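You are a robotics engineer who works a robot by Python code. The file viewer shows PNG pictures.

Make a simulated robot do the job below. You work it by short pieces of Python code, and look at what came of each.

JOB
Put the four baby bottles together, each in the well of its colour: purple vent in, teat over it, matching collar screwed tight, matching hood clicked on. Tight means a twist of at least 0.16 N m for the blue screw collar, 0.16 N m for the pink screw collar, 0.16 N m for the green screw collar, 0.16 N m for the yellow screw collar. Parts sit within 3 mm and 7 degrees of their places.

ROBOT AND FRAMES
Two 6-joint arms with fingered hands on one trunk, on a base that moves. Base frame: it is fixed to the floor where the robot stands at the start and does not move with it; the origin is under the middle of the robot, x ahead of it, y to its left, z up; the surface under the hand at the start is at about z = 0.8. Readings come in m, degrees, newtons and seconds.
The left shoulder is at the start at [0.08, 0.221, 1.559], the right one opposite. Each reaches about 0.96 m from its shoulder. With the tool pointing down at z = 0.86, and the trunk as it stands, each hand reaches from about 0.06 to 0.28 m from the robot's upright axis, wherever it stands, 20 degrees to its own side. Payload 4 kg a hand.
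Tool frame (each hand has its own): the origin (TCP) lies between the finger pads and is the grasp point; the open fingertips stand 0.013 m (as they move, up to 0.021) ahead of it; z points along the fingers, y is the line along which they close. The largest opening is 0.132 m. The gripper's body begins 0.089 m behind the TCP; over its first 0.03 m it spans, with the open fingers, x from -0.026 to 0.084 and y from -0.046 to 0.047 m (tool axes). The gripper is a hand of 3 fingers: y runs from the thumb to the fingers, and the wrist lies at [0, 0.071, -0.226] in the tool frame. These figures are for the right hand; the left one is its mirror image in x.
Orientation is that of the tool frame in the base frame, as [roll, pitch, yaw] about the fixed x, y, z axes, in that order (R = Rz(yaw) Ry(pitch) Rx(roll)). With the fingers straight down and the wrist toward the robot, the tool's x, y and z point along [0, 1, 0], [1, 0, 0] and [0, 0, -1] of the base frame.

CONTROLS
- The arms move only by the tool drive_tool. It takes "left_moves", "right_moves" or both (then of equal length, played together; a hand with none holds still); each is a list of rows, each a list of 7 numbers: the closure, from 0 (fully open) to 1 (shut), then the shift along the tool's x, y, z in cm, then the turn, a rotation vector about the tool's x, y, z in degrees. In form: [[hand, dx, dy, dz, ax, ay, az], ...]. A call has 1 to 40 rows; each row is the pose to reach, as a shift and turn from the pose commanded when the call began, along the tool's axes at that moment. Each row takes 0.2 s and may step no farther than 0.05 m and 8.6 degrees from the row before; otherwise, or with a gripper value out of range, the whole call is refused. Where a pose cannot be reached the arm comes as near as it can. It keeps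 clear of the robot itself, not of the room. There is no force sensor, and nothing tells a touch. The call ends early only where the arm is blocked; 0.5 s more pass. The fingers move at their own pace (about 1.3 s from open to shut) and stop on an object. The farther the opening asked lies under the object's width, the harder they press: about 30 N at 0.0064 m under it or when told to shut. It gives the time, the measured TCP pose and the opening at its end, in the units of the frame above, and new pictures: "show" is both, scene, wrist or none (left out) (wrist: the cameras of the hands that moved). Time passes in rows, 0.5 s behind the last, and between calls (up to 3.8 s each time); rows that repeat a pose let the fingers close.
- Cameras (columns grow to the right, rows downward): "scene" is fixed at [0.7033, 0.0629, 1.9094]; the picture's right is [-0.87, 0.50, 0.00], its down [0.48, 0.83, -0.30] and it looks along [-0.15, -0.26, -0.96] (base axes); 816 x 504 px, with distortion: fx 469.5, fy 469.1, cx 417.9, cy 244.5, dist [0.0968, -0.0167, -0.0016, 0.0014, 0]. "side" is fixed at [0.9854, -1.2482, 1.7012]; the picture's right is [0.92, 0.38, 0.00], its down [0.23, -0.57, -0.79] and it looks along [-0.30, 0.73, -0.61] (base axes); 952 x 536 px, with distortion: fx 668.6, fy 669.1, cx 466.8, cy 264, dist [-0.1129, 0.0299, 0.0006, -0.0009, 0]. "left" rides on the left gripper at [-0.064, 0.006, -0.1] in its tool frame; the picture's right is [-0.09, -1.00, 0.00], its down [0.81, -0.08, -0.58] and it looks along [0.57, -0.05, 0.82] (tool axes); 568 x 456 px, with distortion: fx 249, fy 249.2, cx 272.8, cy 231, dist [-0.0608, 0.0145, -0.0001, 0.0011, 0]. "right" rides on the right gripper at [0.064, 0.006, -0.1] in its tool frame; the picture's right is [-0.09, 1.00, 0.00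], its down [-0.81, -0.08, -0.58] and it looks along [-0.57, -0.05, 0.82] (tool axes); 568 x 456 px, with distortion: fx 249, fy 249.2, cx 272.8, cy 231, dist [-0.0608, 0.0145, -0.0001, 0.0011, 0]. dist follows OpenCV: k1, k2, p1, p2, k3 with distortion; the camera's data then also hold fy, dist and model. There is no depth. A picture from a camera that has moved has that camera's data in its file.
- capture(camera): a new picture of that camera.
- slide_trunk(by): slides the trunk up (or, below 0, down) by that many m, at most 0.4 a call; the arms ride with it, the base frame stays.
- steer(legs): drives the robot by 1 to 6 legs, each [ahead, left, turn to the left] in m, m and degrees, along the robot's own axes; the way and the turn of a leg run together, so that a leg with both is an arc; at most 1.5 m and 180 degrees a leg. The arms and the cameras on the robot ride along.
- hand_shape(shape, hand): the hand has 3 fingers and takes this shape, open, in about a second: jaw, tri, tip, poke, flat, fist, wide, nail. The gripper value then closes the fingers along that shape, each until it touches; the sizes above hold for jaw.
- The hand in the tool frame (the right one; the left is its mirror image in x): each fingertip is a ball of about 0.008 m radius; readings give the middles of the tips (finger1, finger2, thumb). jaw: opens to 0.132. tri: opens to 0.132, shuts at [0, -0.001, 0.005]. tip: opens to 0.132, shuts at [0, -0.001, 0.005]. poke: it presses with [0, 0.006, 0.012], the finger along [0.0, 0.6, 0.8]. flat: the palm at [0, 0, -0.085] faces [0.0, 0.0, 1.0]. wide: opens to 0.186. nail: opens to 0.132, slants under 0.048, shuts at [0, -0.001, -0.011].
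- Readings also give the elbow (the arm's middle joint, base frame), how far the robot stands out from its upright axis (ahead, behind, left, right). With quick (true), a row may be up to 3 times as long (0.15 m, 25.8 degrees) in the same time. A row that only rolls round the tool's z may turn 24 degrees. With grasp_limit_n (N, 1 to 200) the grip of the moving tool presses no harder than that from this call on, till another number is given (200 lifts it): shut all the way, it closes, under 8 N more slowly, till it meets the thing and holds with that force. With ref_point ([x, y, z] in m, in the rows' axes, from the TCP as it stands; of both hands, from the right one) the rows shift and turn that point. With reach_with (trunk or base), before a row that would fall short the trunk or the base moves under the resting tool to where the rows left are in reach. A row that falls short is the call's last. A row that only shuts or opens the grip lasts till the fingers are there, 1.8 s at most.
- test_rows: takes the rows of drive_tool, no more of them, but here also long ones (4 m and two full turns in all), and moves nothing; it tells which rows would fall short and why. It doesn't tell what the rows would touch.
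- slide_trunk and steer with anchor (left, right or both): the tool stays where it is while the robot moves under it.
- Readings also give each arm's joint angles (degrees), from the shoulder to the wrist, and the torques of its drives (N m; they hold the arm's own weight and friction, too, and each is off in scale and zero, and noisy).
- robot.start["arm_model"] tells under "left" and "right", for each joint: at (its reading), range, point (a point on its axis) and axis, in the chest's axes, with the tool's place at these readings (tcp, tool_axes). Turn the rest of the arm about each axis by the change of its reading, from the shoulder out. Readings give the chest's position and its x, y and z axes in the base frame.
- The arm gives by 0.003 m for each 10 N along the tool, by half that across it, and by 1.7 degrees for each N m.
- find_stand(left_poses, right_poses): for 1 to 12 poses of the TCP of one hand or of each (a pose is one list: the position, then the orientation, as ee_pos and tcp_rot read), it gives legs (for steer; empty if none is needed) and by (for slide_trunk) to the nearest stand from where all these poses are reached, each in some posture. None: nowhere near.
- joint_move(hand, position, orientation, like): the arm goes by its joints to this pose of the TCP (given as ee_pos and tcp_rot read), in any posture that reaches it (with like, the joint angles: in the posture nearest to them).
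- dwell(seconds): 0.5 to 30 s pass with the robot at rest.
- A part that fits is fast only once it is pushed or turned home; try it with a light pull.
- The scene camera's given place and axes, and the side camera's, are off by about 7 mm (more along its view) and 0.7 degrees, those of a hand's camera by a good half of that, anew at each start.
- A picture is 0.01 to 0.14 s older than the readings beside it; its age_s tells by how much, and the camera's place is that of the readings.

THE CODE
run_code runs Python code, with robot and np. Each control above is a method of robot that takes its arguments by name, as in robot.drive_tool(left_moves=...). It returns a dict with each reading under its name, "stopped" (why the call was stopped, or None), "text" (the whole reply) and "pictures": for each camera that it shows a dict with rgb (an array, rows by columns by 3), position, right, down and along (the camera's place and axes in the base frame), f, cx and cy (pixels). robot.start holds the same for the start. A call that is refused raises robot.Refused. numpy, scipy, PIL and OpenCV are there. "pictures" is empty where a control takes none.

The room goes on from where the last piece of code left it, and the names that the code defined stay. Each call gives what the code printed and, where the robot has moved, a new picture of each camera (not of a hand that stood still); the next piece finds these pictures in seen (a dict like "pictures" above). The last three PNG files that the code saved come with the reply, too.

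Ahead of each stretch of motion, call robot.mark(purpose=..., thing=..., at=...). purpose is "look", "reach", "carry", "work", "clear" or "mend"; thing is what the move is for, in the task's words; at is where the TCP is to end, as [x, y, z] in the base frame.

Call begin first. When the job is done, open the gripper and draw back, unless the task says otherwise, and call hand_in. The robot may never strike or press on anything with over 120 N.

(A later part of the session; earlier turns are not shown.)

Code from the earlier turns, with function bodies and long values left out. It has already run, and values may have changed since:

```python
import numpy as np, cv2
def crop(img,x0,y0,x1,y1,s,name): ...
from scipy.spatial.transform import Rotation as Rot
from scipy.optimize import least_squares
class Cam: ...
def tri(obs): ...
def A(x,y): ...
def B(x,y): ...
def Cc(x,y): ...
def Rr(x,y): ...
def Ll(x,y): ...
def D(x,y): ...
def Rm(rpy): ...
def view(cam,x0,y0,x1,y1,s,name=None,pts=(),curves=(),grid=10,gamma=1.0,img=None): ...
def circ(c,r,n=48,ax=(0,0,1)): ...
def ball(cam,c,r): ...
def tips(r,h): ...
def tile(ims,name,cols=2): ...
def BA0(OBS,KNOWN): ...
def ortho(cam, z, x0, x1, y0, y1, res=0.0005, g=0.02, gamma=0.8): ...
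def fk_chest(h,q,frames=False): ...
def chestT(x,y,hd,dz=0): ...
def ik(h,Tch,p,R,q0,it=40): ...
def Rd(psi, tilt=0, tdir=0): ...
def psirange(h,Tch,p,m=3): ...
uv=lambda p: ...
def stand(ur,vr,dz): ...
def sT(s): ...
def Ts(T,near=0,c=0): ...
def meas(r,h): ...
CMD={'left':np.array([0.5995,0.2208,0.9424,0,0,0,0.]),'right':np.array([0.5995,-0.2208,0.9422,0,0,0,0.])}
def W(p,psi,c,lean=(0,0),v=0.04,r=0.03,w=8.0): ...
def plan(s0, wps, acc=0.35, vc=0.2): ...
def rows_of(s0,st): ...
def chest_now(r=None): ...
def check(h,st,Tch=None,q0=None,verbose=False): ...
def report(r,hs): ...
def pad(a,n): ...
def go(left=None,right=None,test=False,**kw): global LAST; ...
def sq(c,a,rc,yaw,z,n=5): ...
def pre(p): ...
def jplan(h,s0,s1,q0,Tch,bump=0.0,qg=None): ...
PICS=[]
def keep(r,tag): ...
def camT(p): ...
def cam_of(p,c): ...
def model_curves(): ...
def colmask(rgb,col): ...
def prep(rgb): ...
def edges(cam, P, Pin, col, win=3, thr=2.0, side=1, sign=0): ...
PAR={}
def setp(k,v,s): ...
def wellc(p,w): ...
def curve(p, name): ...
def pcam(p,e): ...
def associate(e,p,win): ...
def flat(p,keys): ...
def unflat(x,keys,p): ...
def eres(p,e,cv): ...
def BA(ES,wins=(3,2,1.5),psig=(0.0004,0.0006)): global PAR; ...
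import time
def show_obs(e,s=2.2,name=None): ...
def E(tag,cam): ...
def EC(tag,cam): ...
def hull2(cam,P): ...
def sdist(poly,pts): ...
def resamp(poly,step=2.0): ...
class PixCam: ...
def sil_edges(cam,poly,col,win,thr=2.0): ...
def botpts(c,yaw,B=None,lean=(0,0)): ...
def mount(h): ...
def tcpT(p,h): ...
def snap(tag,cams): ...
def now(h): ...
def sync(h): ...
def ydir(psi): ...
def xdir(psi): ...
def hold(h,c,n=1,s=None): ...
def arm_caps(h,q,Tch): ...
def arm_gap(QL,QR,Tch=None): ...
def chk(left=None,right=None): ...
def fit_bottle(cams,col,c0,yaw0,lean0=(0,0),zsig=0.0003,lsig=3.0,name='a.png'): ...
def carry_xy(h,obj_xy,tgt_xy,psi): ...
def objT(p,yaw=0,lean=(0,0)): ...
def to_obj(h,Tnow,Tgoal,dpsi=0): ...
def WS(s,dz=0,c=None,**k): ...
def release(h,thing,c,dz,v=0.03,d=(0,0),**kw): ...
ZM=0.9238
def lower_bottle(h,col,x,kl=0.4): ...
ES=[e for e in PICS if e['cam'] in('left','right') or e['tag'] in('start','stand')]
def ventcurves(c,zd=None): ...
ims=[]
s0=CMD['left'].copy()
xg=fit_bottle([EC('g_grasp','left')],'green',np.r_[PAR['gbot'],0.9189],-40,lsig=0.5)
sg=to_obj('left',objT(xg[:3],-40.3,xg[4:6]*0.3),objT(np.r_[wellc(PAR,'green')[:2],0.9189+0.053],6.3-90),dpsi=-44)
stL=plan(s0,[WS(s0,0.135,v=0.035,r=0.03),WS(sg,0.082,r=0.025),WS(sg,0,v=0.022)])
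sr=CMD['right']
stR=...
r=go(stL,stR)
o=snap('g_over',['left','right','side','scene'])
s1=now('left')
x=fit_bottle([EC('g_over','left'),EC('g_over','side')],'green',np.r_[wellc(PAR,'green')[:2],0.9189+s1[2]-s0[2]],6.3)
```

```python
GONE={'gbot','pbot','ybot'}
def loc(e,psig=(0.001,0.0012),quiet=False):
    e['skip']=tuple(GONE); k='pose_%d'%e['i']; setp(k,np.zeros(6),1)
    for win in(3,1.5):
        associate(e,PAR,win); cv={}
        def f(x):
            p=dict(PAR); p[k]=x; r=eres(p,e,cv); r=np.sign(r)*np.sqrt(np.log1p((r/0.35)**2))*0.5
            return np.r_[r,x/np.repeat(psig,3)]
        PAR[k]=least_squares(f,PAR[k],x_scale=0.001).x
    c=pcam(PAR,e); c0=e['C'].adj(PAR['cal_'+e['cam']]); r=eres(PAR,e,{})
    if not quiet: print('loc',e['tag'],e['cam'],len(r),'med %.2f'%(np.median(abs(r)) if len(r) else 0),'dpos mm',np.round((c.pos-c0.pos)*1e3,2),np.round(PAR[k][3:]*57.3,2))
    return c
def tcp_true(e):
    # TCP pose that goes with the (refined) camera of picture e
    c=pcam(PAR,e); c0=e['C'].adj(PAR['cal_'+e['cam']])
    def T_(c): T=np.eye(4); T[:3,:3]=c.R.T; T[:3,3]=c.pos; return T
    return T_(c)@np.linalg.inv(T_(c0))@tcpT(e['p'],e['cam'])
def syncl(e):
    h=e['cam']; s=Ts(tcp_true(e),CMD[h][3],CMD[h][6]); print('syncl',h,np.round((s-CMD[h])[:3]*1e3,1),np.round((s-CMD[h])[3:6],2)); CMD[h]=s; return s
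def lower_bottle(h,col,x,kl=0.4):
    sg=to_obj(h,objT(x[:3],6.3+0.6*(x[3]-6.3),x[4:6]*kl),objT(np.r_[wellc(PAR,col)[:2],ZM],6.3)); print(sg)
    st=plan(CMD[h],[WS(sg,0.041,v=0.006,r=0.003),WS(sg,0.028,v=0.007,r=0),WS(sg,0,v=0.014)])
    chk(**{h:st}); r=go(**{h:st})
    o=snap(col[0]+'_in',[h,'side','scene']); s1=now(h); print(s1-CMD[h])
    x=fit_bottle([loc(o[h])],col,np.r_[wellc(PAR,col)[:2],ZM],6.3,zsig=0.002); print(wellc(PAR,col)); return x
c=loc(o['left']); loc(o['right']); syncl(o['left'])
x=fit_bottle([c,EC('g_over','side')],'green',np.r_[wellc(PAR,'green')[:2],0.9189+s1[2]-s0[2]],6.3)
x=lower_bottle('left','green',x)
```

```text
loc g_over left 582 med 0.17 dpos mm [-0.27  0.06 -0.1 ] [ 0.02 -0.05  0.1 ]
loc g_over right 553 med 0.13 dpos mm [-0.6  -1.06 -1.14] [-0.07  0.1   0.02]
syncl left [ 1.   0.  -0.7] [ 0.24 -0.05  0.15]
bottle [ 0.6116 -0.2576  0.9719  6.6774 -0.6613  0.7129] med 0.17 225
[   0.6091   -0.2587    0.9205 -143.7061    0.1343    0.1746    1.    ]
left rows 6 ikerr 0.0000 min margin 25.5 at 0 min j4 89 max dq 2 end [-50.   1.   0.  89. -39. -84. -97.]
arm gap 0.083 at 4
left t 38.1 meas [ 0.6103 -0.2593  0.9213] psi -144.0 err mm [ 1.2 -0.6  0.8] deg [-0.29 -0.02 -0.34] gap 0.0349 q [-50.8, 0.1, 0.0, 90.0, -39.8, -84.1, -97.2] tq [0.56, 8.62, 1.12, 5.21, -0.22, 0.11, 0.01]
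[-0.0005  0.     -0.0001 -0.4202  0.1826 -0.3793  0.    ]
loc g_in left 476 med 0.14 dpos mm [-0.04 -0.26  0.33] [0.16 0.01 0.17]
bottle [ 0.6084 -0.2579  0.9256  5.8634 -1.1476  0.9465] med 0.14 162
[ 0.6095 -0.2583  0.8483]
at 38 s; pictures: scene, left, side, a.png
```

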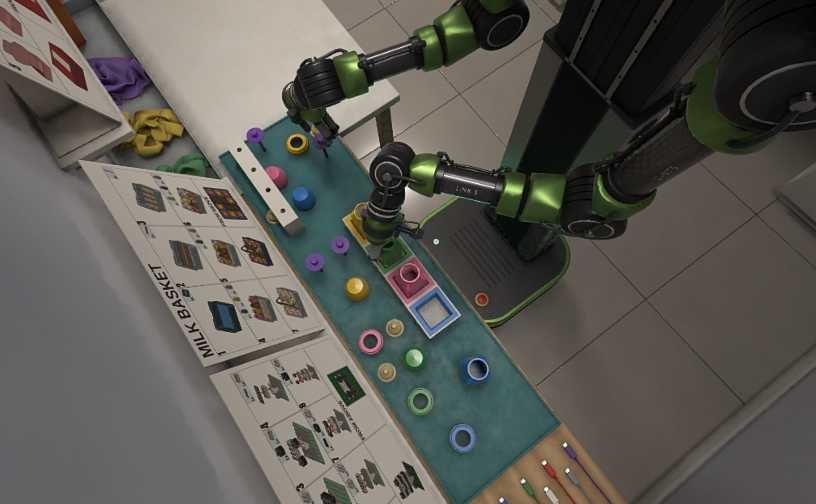

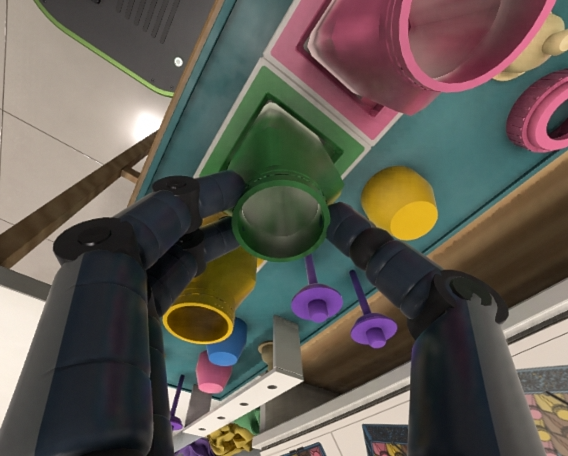

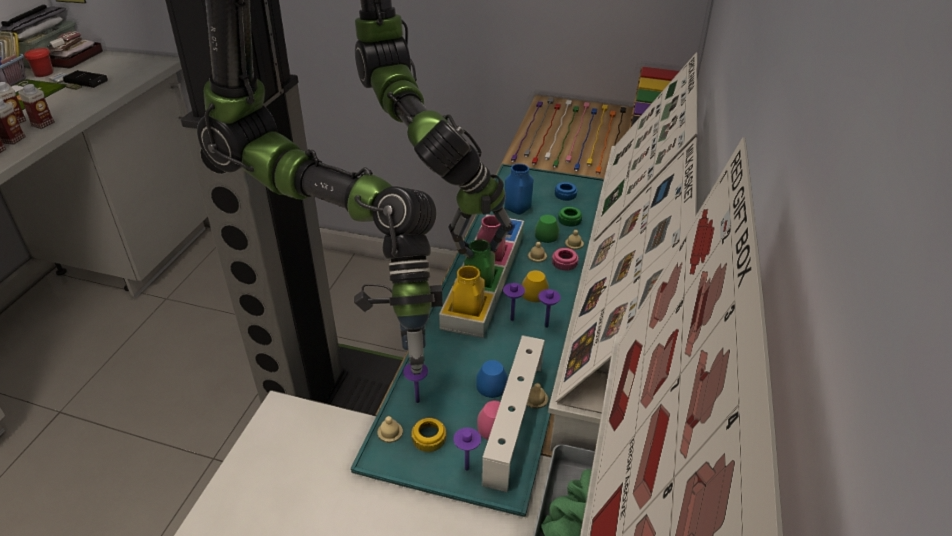

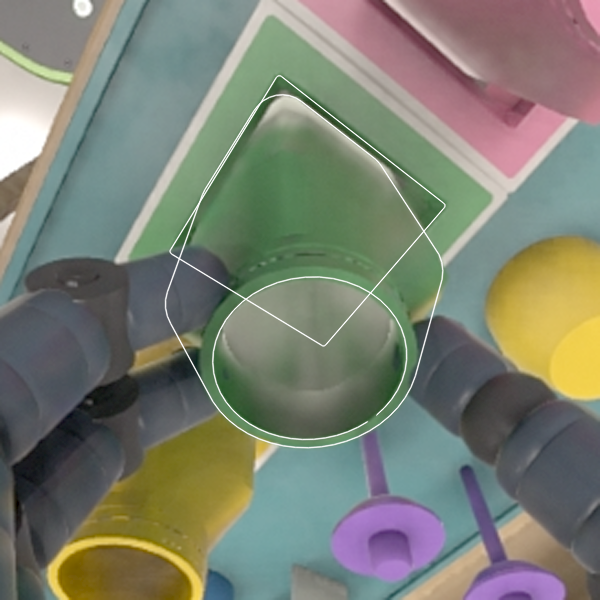

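```python
sync('left')
release('left','green bottle',0.5,0.038)
psi=-140; g=np.r_[PAR['bbot'],0.9165]-0.0008*ydir(psi)
st=plan(CMD['left'],[W(np.r_[CMD['left'][:2]+[0,0.05],0.966],-143,0.5),W(g+[0,0,0.048],psi,0.5,r=0.025),W(g,psi,0.54,v=0.02)])
chk(left=st)
robot.mark(purpose='reach',thing='blue bottle',at=g.tolist())
r=go(left=np.r_[st,hold('left',1,1,st[-1])])
print(r['left_fingertips'],now('left')-CMD['left'])
o=snap('b_grasp',['left','side','scene']); GONE.add('bbot'); c=loc(o['left'])
xb=fit_bottle([c,EC('b_grasp','side')],'blue',np.r_[PAR['bbot'],0.9189],-19.9,zsig=0.001,lsig=0.5,name='b.png')
assert 0.03<r['left_finger_gap']<0.04
s0=syncl(o['left']).copy()
sg=to_obj('left',objT(xb[:3],0.5*(xb[3]-19.9),xb[4:6]*0.3),objT(np.r_[wellc(PAR,'blue')[:2],0.9189+0.053],6.3))
st=plan(s0,[WS(s0,0.066,v=0.03,r=0.03),WS(sg,0.014,r=0.02),WS(sg,0,v=0.012)])
chk(left=st)
robot.mark(purpose='carry',thing='blue bottle',at=[sg[0],sg[1],0.922])
r=go(left=st)
o=snap('b_over',['left','side','scene']); c=loc(o['left']); s1=syncl(o['left'])
x=fit_bottle([c,EC('b_over','side')],'blue',np.r_[wellc(PAR,'blue')[:2],0.9189+s1[2]-s0[2]],6.3); print(wellc(PAR,'blue'))
```

```text
sync left [-0.5  0.  -0.1] [-0.42  0.18 -0.38]
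left t 40.5 meas [ 0.6084 -0.2597  0.9579] psi -144.0 err mm [-0.2 -1.  -0.5] deg [ 0.13 -0.2   0.04] gap 0.0653 q [-50.8, -0.2, 0.0, 96.5, -39.6, -88.8, -101.1] tq [-0.07, 11.03, 0.83, 6.92, -0.44, 0.03, -0.1]
left rows 13 ikerr 0.0000 min margin 24.2 at 10 min j4 97 max dq 8 end [   7.  -19.    0.  107.  -21.  -53. -146.]
arm gap 0.097 at 0
left t 45.2 meas [0.5791 0.0718 0.9172] psi -139.9 err mm [-1.4 -0.   0.7] deg [ 0.1  -0.19  0.23] gap 0.034 q [7.5, -19.4, 0.0, 107.5, -21.0, -53.2, -146.0] tq [0.2, 4.13, 1.05, 6.67, -0.27, 0.42, -0.11]
[[-0.0118, 0.0235, 0.0052], [0.0118, 0.0258, 0.0048], [0.0004, -0.0258, 0.0043]] [-0.0015  0.0007  0.0003  0.1283  0.0064  0.2776  0.    ]
loc b_grasp left 361 med 0.16 dpos mm [-1.15 -0.98  0.61] [ 0.08 -0.02  0.05]
bottle [  0.5787   0.0698   0.9197 -17.2101   1.3526  -0.712 ] med 0.14 326
syncl left [-2.6 -0.3  1. ] [ 0.18 -0.06  0.23]
left rows 9 ikerr 0.0000 min margin 20.0 at 7 min j4 109 max dq 14 end [-27. -12.   0. 110. -39. -94. -98.]
arm gap 0.243 at 8
left t 47.5 meas [ 0.5896 -0.0817  0.9687] psi -114.9 err mm [ 0.8  0.3 -0.9] deg [0.07 0.2  0.09] gap 0.034 q [-27.7, -12.1, 0.0, 110.3, -39.5, -94.3, -97.8] tq [0.56, 5.95, 1.56, 5.67, -0.54, 0.12, 0.03]
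loc b_over left 446 med 0.14 dpos mm [-0.41 -0.63  1.45] [-0.04 -0.1  -0.08]
syncl left [ 1.5 -0.3 -0.2] [0.1  0.23 0.1 ]
bottle [ 0.5919 -0.0836  0.9715  9.0692  1.143   0.1615] med 0.15 221
[ 0.5903 -0.0832  0.8483]
at 48 s; pictures: scene, left, side, b.png, a.png
```

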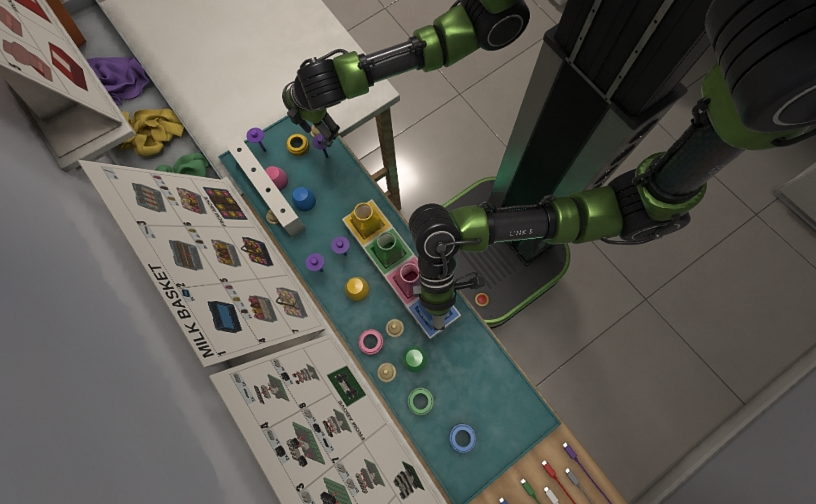

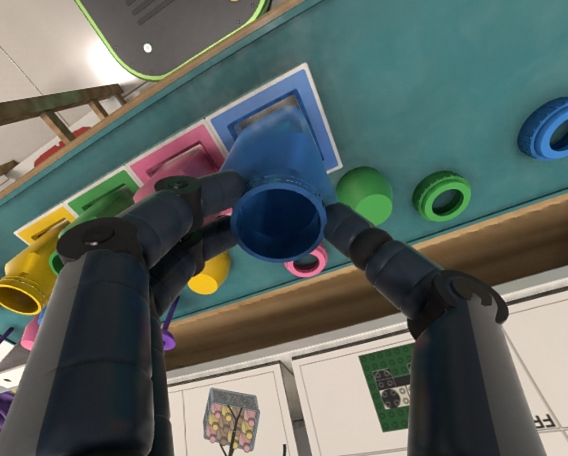

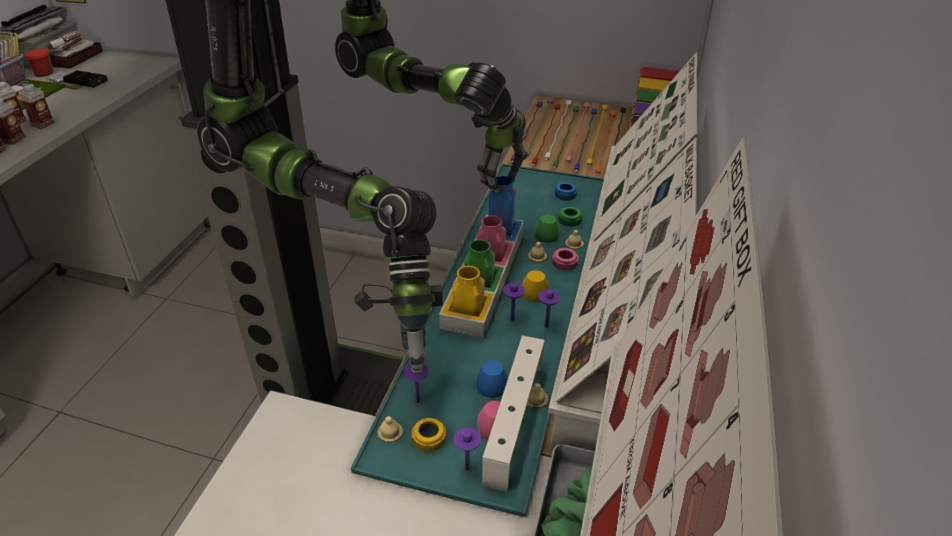

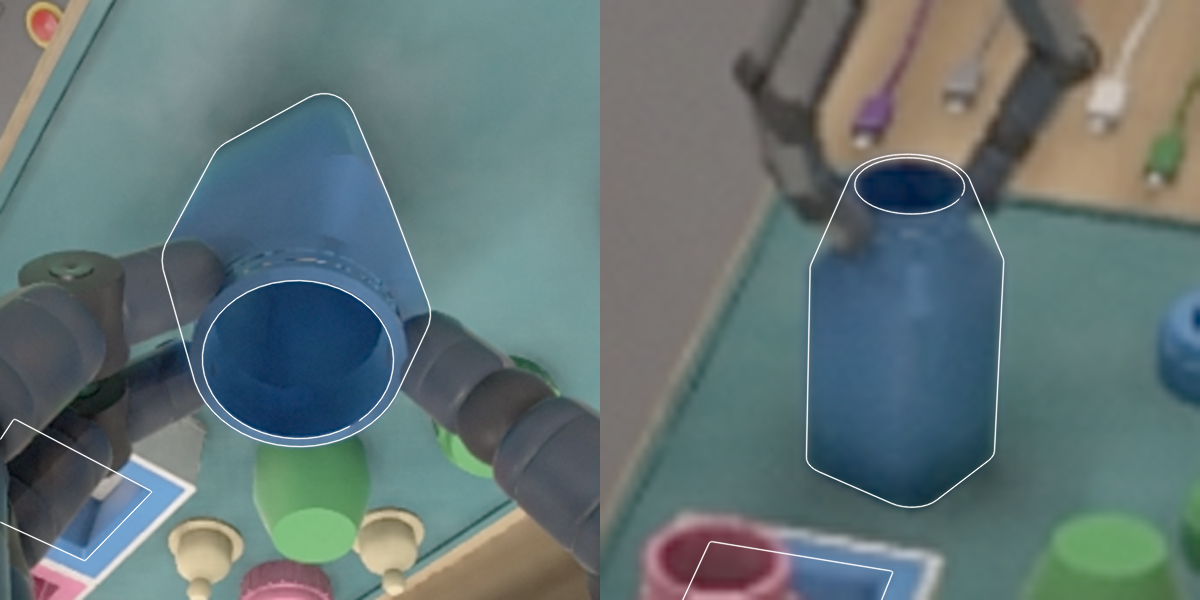

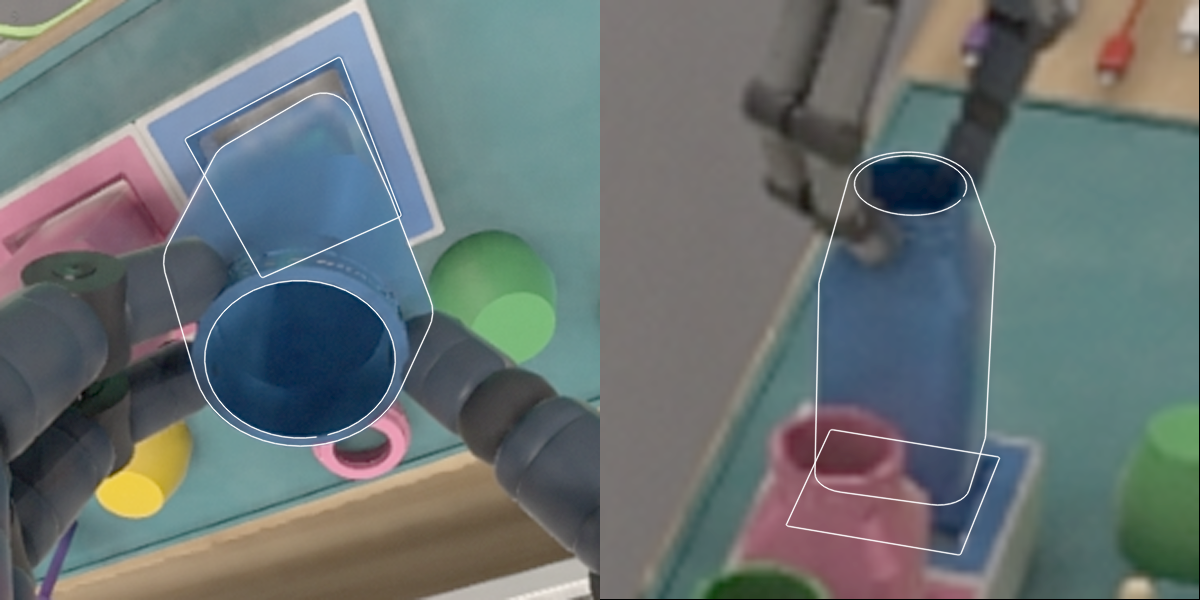

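```python
ZM=0.9245
x=lower_bottle('left','blue',x,kl=0.6)
```

```text
[   0.5888   -0.082     0.9224 -116.5323   -1.0564    0.244     1.    ]
left rows 6 ikerr 0.0000 min margin 22.6 at 0 min j4 102 max dq 2 end [-27. -12.   0. 102. -39. -87. -94.]
arm gap 0.243 at 5
left t 49.2 meas [ 0.5893 -0.0801  0.9224] psi -116.5 err mm [ 0.5  1.9 -0. ] deg [ 0.03 -0.15  0.02] gap 0.034 q [-27.1, -12.8, 0.0, 103.2, -38.7, -86.6, -94.3] tq [0.45, 5.31, 1.13, 7.17, -0.52, 0.08, -0.02]
[ 0.0002  0.0009 -0.0005  0.0536 -0.2443 -0.1269  0.    ]
loc b_in left 364 med 0.15 dpos mm [-1.03 -0.45  0.86] [-0.04 -0.11 -0.07]
bottle [ 0.5884 -0.0821  0.9258  5.7971 -0.8064 -1.0668] med 0.11 162
[ 0.5903 -0.0832  0.8483]
at 49 s; pictures: scene, left, side, a.png
```

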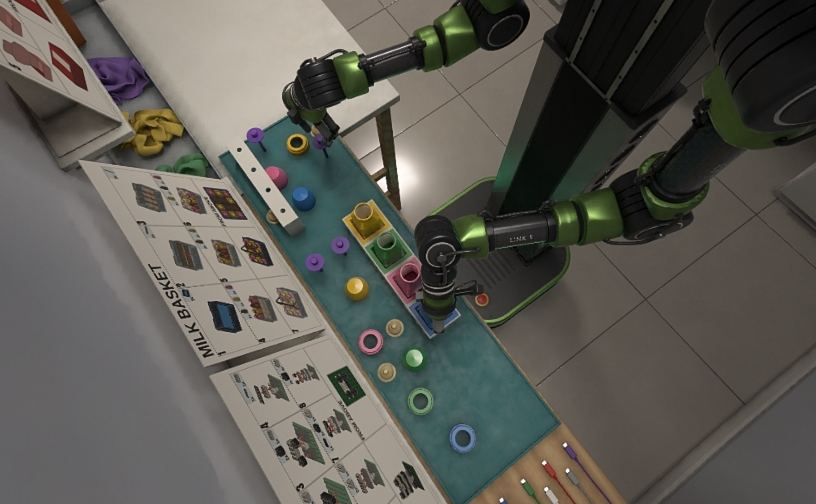

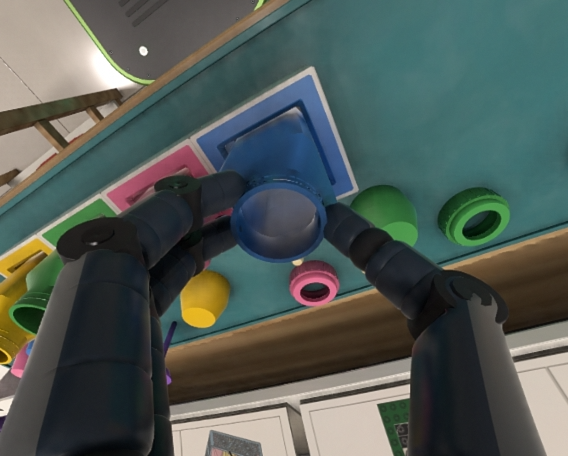

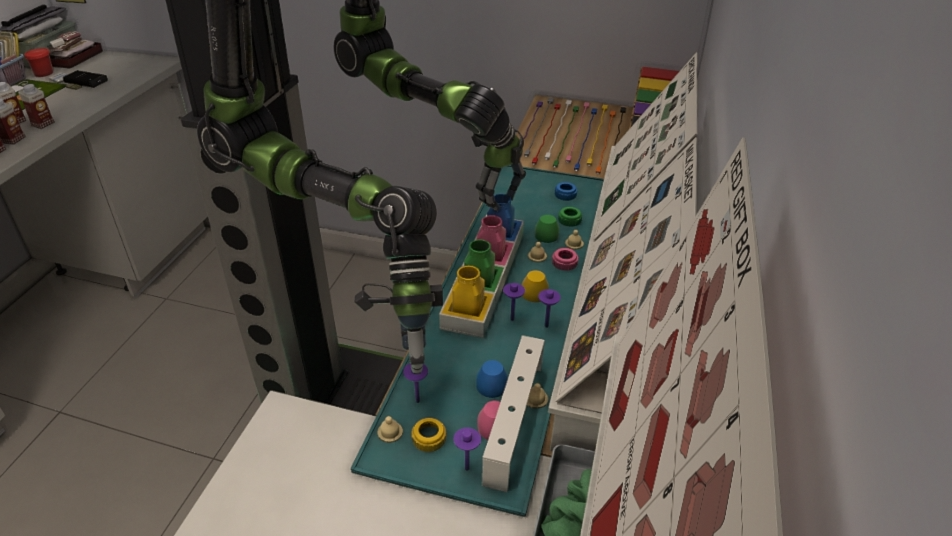

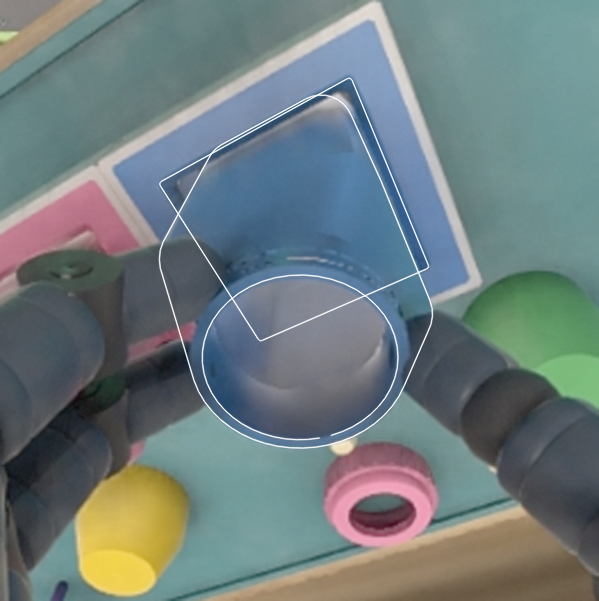

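```python
def fit_circle(cams,c0,rings,col,zsig=0.0003,lean0=(0,0),lsig=0.05,wins=(5,2.5,1.5),name=None,extra=None,thr=2.0,S_=500):
    # rings: list of (radius, dz, side, sign)
    x0=np.r_[c0,lean0]; x=x0.copy()
    def ring(x,r,dz): return (r*UC2+[0,0,dz])@Rot.from_rotvec(np.radians([x[3],x[4],0])).as_matrix().T+x[:3]
    for win in wins:
        ob=[(c,g)+edges(c,ring(x,g[0],g[1]),ring(x,g[0]*0.9,g[1]),col,win,thr,side=g[2],sign=g[3]) for c in cams for g in rings]
        def f(x):
            r=np.concatenate([np.sum((c.proj(ring(x,g[0],g[1]))-e)*n,1)[ok] for c,g,ok,e,n in ob]); r=np.sign(r)*np.sqrt(np.log1p((r/0.4)**2))*0.4
            return np.r_[r,(x[2]-x0[2])/zsig*0.5,(x[3:5]-x0[3:5])/lsig*0.5]
        s=least_squares(f,x,x_scale=[.001]*3+[1]*2); x=s.x
    ims=[]
    for c in cams:
        q=c.proj(ring(x,max(g[0] for g in rings),0)); m=q.mean(0); R_=max(np.ptp(q,axis=0))*1.0; sc=S_/(2*R_)
        im=view(c,m[0]-R_,m[1]-R_,m[0]+R_,m[1]+R_,sc,curves=[ring(x,g[0],g[1]) for g in list(rings)+list(extra or [])],grid=0,gamma=0.6); ims.append(im)
    if name: tile(ims,name,min(3,len(ims)))
    print(col,'circle',x,'med %.2f'%np.median(abs(s.fun)),[int(o[2].sum()) for o in ob]); fit_circle.ims=ims; return x
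T2=np.linspace(0,2*np.pi,73); UC2=np.c_[np.cos(T2),np.sin(T2),0*T2]
VR_=[(0.0206,0,1,0)]; VX=[(0.007,0),(0.007,0.012),(0.0035,-0.076)]
sync('left')
release('left','blue bottle',0.55,0.036)
psi=-122; g=np.r_[PAR['ventD_disc'],0.899]-0.0025*ydir(psi)
st=plan(CMD['left'],[W(np.r_[CMD['left'][:2]+[0.03,-0.05],0.962],-118,0.6),W(g+[0,0,0.05],psi,0.78,r=0.025),W(g+[0,0,0.02],psi,0.78,v=0.015)])
chk(left=st)
robot.mark(purpose='reach',thing='purple vent',at=g.tolist())
r=go(left=st); print(r['left_fingertips'])
o=snap('vD_hover',['left','side','scene']); c=loc(o['left']); s1=syncl(o['left'])
xv=fit_circle([c],np.r_[PAR['ventD_disc'],0.8852],VR_,'purple',extra=VX,name='a.png'); print(PAR['ventD_disc'])
```

```text
sync left [ 0.2  0.9 -0.5] [ 0.05 -0.24 -0.13]
left t 51.5 meas [ 0.5892 -0.0808  0.9589] psi -116.7 err mm [0.3 0.3 1. ] deg [-0.23  0.   -0.02] gap 0.0586 q [-27.2, -13.1, 0.0, 109.5, -38.6, -91.2, -97.9] tq [0.97, 6.15, 1.01, 7.57, -0.44, -0.05, -0.13]
left rows 11 ikerr 0.0000 min margin 17.9 at 4 min j4 59 max dq 7 end [-47.  23.   0.  59. -39. -90. -78.]
arm gap 0.033 at 9
left t 54.3 meas [ 0.7    -0.3138  0.9171] psi -122.1 err mm [-2.1 -0.5 -1.9] deg [-0.1   0.22 -0.02] gap 0.0294 q [-47.8, 22.3, 0.0, 60.0, -39.5, -90.3, -77.6] tq [-0.25, 16.27, 1.33, 6.87, -0.47, -0.14, -0.01]
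[[-0.0112, 0.0223, 0.0053], [0.0126, 0.0218, 0.0041], [0.0001, -0.0245, 0.0039]]
loc vD_hover left 200 med 0.23 dpos mm [-0.74  0.48  0.45] [-0.07 -0.11  0.06]
syncl left [-1.7 -1.3 -1.3] [-0.05  0.22 -0.05]
purple circle [ 0.7009 -0.3154  0.8848 -0.0004  0.0038] med 0.18 [57]
[ 0.7008 -0.3154]
at 54 s; pictures: scene, left, side, a.png
```

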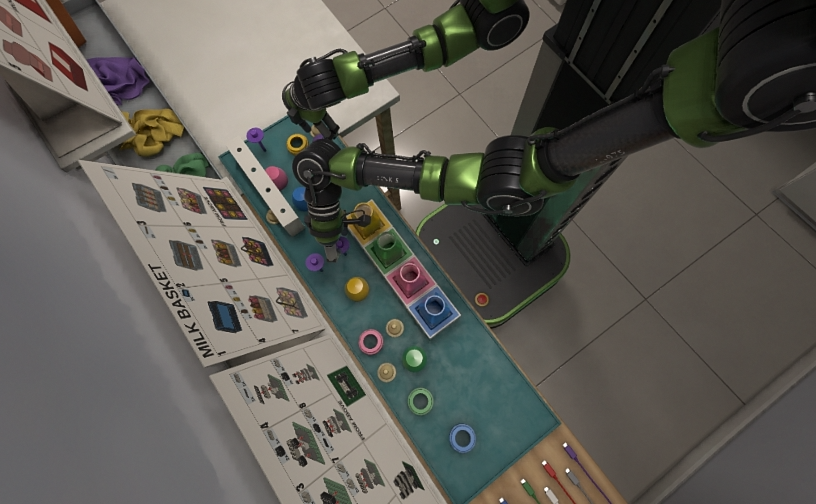

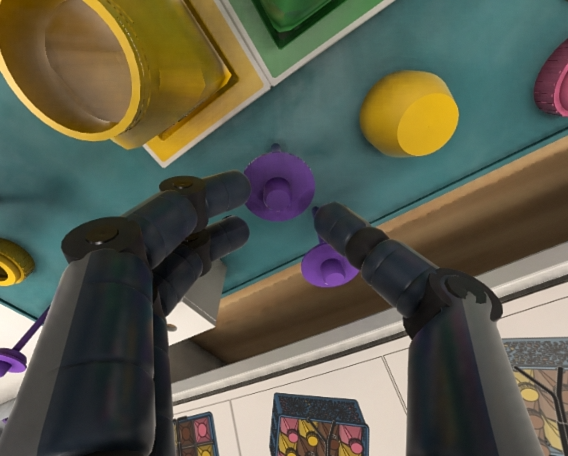

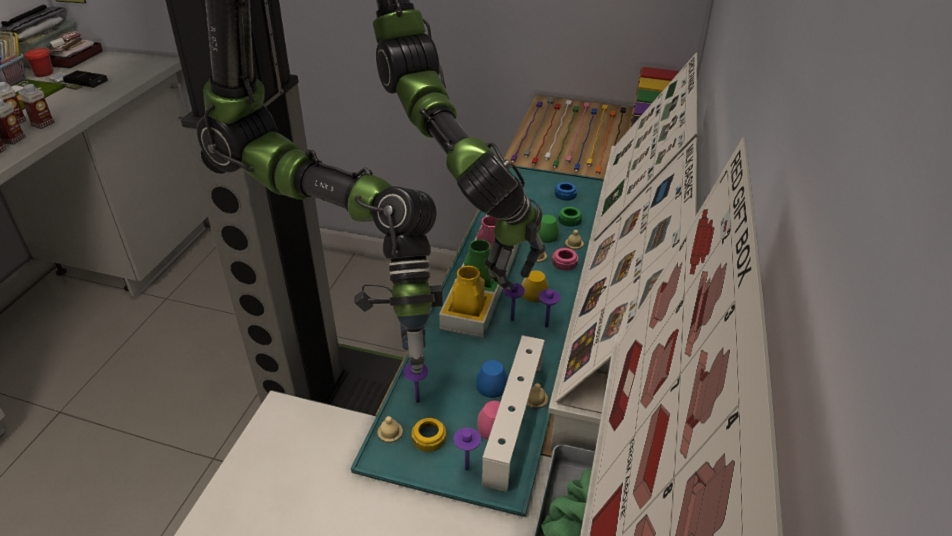

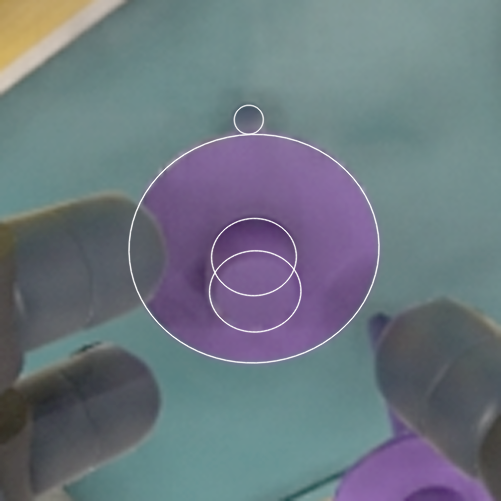

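```python
ES=[e for e in PICS if (e['cam'] in('left','right') and e['tag'] not in('y_in','p_in')) or e['tag']=='start']
for e in ES:
    if 'skip' not in e and e['tag'] not in('start','pre','stand'): e['skip']=tuple(GONE)
t0=time.time(); s=BA(ES,wins=(1.5,),psig=(0.0007,0.001)); print(time.time()-t0)
for k in PAR:
    if k[:4] in('vent','z_di','r_di','well','z_we','z_co','z_ho'): print(k,PAR[k])
def tipview(e,s=4,tips_=None):
    h=e['cam']; c=pcam(PAR,e); T=tcp_true(e); tp=np.array(e['r'][h+'_fingertips'] if tips_ is None else tips_); P=tp@T[:3,:3].T+T[:3,3]
    return view(c,170,130,400,280,s,curves=[ball(c,p,0.008) for p in P],grid=0,gamma=0.5)
tile([tipview(E('vD_hover','left')),tipview(E('g_over','right')),tipview(E('stand','left')),tipview(E('stand','right'))],'a.png',2)
```

```text
start scene 944 med 0.18 [0. 0. 0. 0. 0. 0.]
start right 521 med 0.15 [ 0.87  0.05 -0.18  0.04 -0.06  0.02]
start left 143 med 0.20 [-0.37  0.02  0.24 -0.02  0.03 -0.01]
start side 1468 med 0.21 [0. 0. 0. 0. 0. 0.]
pre right 837 med 0.13 [ 0.3   0.21 -0.27 -0.03 -0.03 -0.02]
pre left 95 med 0.17 [-0.06 -0.03 -0.02 -0.    0.   -0.  ]
stand left 335 med 0.15 [-0.63 -0.17 -0.71 -0.    0.03  0.  ]
stand right 781 med 0.15 [-0.09 -0.84  0.31 -0.04  0.05 -0.01]
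g_grasp left 154 med 0.11 [ 0.34 -0.25  0.87 -0.02 -0.01  0.  ]
p_grasp right 584 med 0.15 [ 0.33  0.05  0.74  0.02  0.   -0.  ]
p_over right 451 med 0.12 [ 0.65  0.57 -0.22  0.03 -0.03 -0.01]
y_grasp right 565 med 0.13 [ 0.1  -0.73 -0.56 -0.03 -0.01 -0.01]
y_over right 441 med 0.13 [-0.57  1.23 -0.84  0.06  0.02 -0.06]
y_rel right 470 med 0.12 [-0.41  1.03  0.72  0.02 -0.04  0.06]
g_over left 581 med 0.15 [ 0.28 -0.47  0.58 -0.    0.01  0.04]
g_over right 553 med 0.12 [-0.51 -1.19  0.43 -0.07  0.09  0.01]
g_in left 475 med 0.14 [0.19 0.24 0.22 0.11 0.03 0.11]
b_grasp left 361 med 0.13 [-1.02  0.32  0.01  0.04  0.03  0.01]
b_over left 446 med 0.12 [-0.29  0.54 -0.7  -0.02 -0.01 -0.1 ]
b_in left 365 med 0.13 [-0.21 -0.22 -0.49 -0.03 -0.01 -0.08]
vD_hover left 201 med 0.20 [ 0.63 -0.5  -0.26 -0.05 -0.06  0.03]
scene [-0.06 -3.67  5.9  -0.36  0.44 -0.43]
right [ 4.94 -1.19 -0.52 -0.07 -0.17 -0.27]
left [-3.73 -1.12  9.48  0.35 -0.1   0.04]
side [-0.23 -2.26  5.39  0.25 -0.27  0.07]
16.72300958633423
ventA_disc [ 0.7499 -0.6673]
ventB_disc [ 0.6195 -0.573 ]
ventC_disc [ 0.7689 -0.3078]
ventD_disc [ 0.701  -0.3152]
z_col [0.8306]
z_hood [0.8543]
z_disc [0.8851]
z_hole [0.8832]
z_well [0.8481]
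r_disc [0.0206]
wells [ 0.6002 -0.1706  6.2714  0.088   0.0409  0.0309]
at 54 s; pictures: a.png
```

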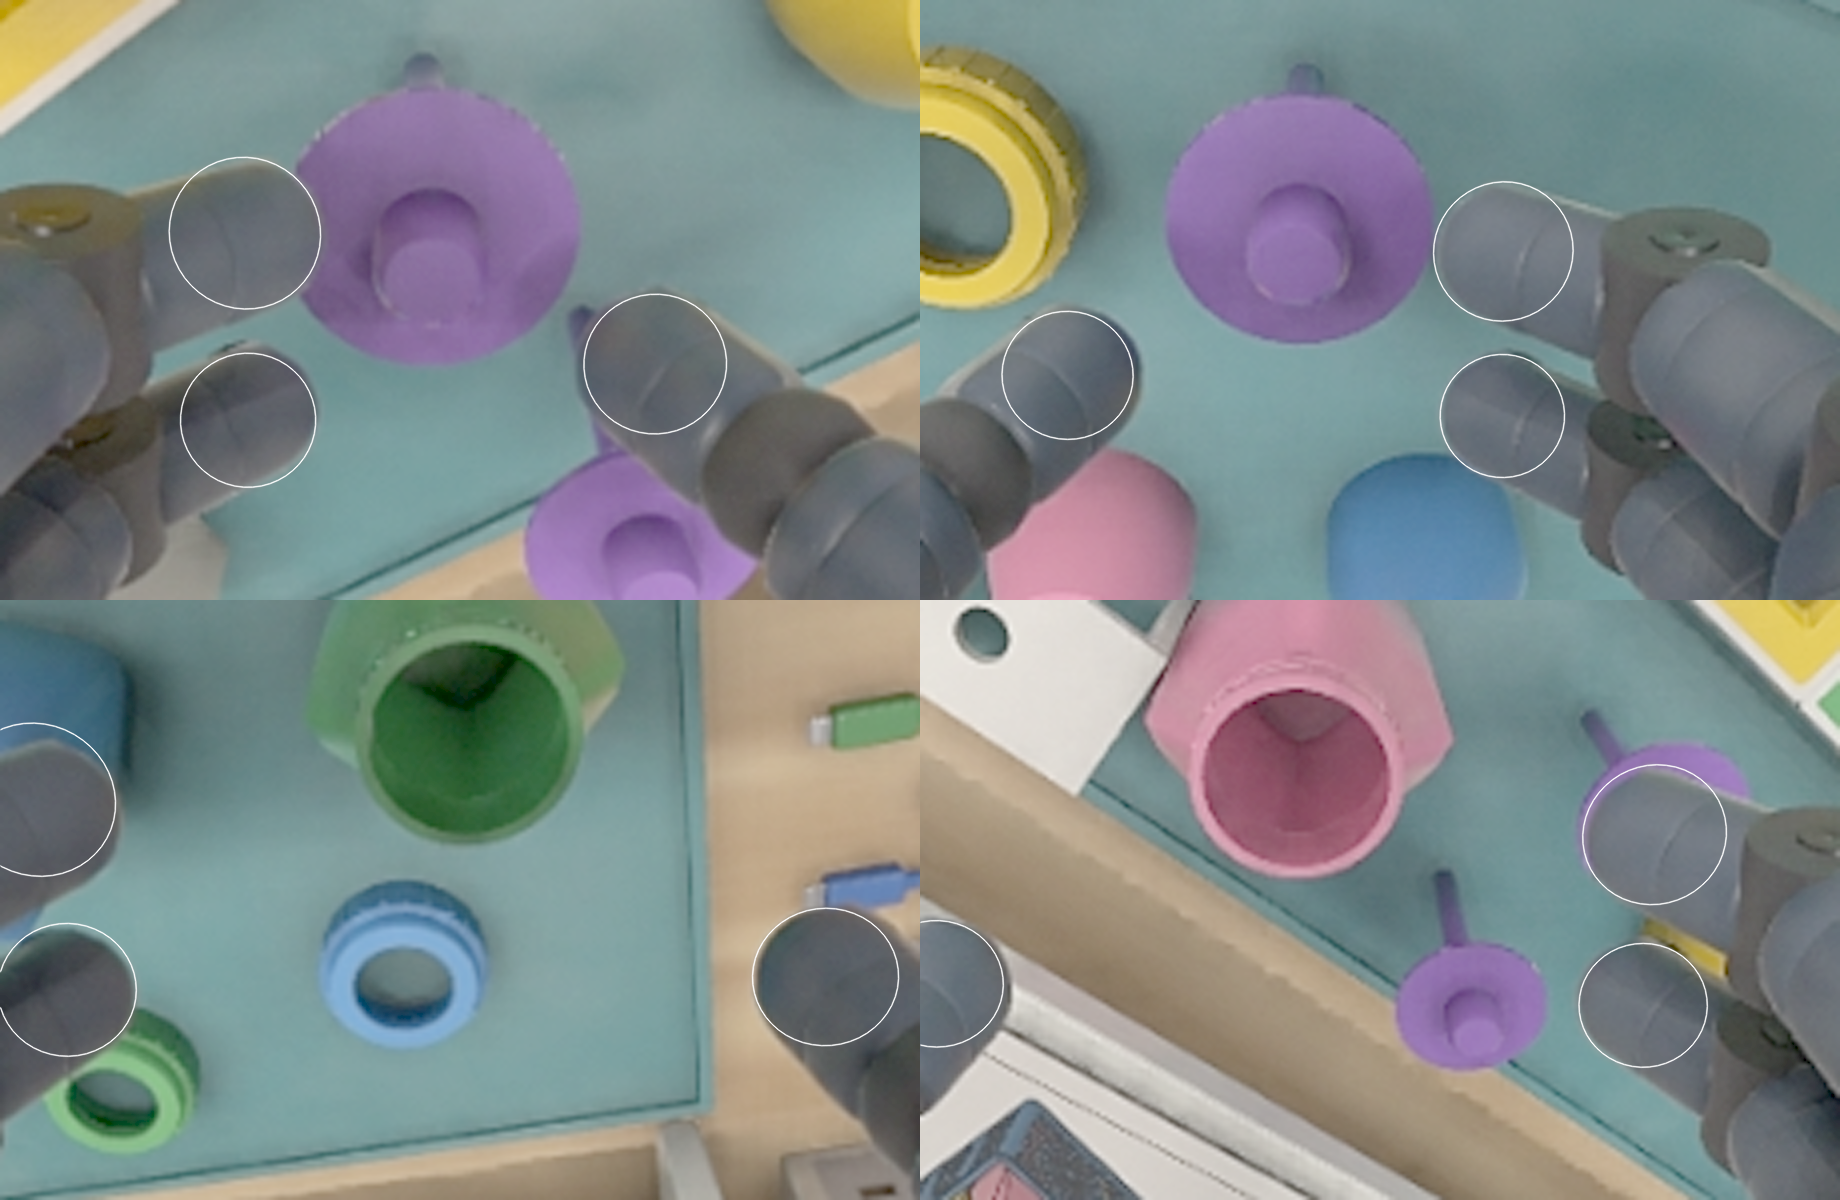

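```python
e=E('vD_hover','left'); c=pcam(PAR,e); syncl(e)
xv=fit_circle([c],np.r_[PAR['ventD_disc'],0.8851],VR_,'purple',extra=VX)
g=np.r_[xv[:2],xv[2]+0.0143]-0.0025*ydir(psi)
st=plan(CMD['left'],[W(g+[0,0,0.006],psi,0.8,v=0.01,r=0.002),W(g,psi,0.8,v=0.005)])
r=go(left=st); print(r['left_fingertips'])
def rel(e,p): T=tcp_true(e); return np.round(T[:3,:3].T@(np.array(p[:3])-T[:3,3])*1e3,2)
o=snap('vD_at',['left']); c=loc(o['left']); s1=syncl(o['left'])
xv=fit_circle([c],xv[:3],VR_,'purple',extra=VX,name='a.png'); print('disc in tool',rel(o['left'],xv))
```

```text
syncl left [ 0.5  0.2 -0.5] [-0.05 -0.02 -0.  ]
purple circle [ 0.7011 -0.3153  0.8847  0.0001  0.0042] med 0.19 [57]
left t 55.4 meas [ 0.7026 -0.3114  0.9002] psi -122.1 err mm [0.1 1.8 1.2] deg [-0.1   0.08 -0.05] gap 0.0279 q [-47.6, 23.4, 0.0, 55.5, -39.6, -87.4, -75.6] tq [0.4, 17.49, 1.26, 5.15, -0.5, -0.1, -0.05]
[[-0.0129, 0.0213, 0.0048], [0.0125, 0.0206, 0.0048], [0.0004, -0.0224, 0.0041]]
loc vD_at left 145 med 0.19 dpos mm [ 0.16 -1.26  0.46] [-0.02  0.02  0.01]
syncl left [ 0.2 -0.   1.7] [-0.11  0.07 -0.03]
purple circle [ 0.7011 -0.3153  0.8847 -0.0038 -0.0016] med 0.18 [48]
disc in tool [-0.2   2.55 15.95]
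at 55 s; pictures: scene, left, side, a.png
```

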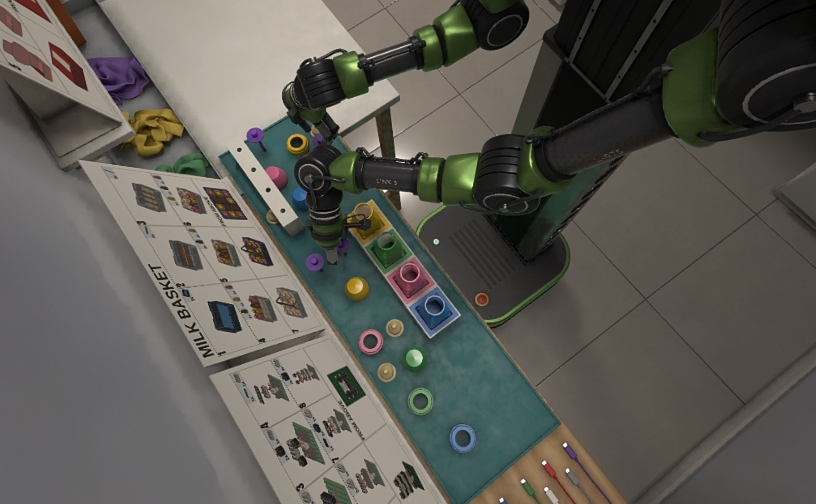

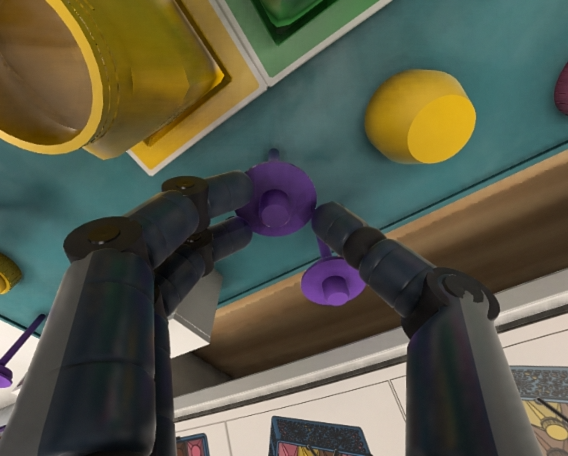

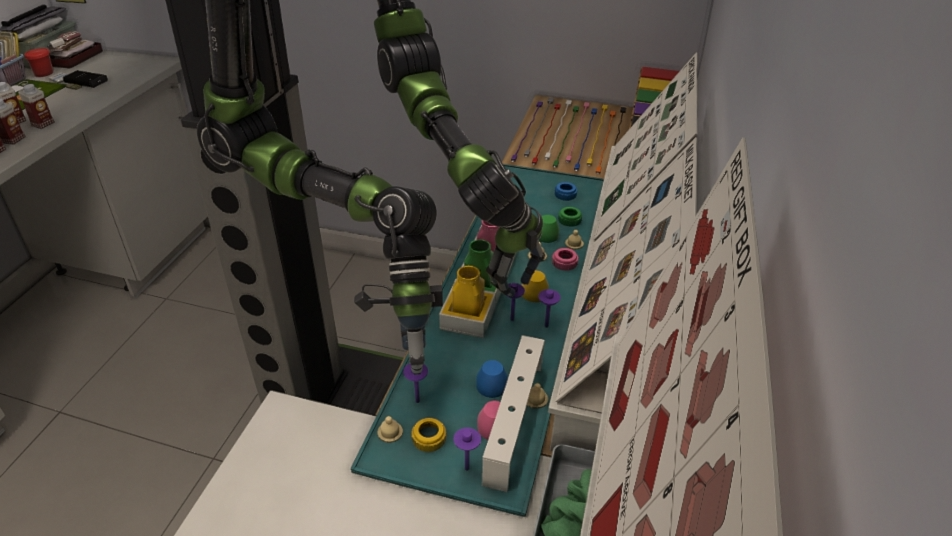

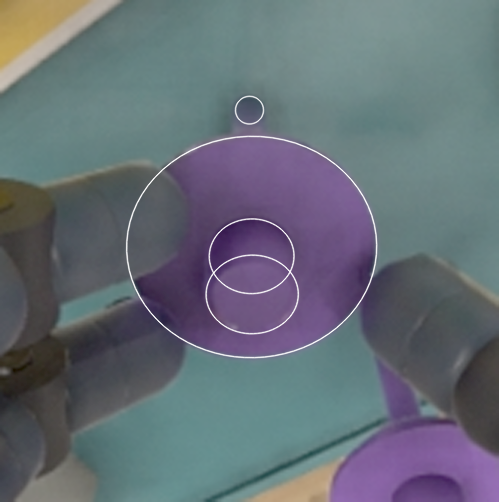

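```python
s=CMD['left'].copy(); s[2]-=0.0017; s[6]=0.84
r=go(left=np.r_[[s],hold('left',1,1,s)],grasp_limit_n=5); print(r['left_fingertips'])
o=snap('vD_grip',['left','side']); c=loc(o['left']); s1=syncl(o['left'])
xv=fit_circle([c],xv[:3],VR_,'purple',extra=VX,name='a.png',zsig=0.002,lsig=3); print('disc in tool',rel(o['left'],xv))
tile([tipview(o['left'],5),view(EC('vD_grip','side'),480,250,560,330,9,grid=0,gamma=0.6)],'b.png')
```

```text
left t 57.0 meas [ 0.7042 -0.3127  0.9   ] psi -122.1 err mm [1.5 0.5 1. ] deg [ 0.01  0.1  -0.08] gap 0.0077 q [-47.6, 23.6, 0.0, 54.9, -39.6, -87.2, -75.3] tq [0.6, 15.7, 1.33, 6.02, -0.39, -0.16, -0.11]
[[-0.0119, 0.0114, 0.0049], [0.0119, 0.0104, 0.0046], [0.0, -0.0121, 0.0041]]
loc vD_grip left 107 med 0.18 dpos mm [ 0.58 -0.14  0.62] [-0.02 -0.03  0.01]
syncl left [ 0.1 -0.  -0.1] [-0.01  0.03 -0.03]
purple circle [ 0.7025 -0.3147  0.8829 -1.0769 -1.0066] med 0.18 [33]
disc in tool [ 0.55  1.31 15.93]
at 57 s; pictures: scene, left, side, a.png
```

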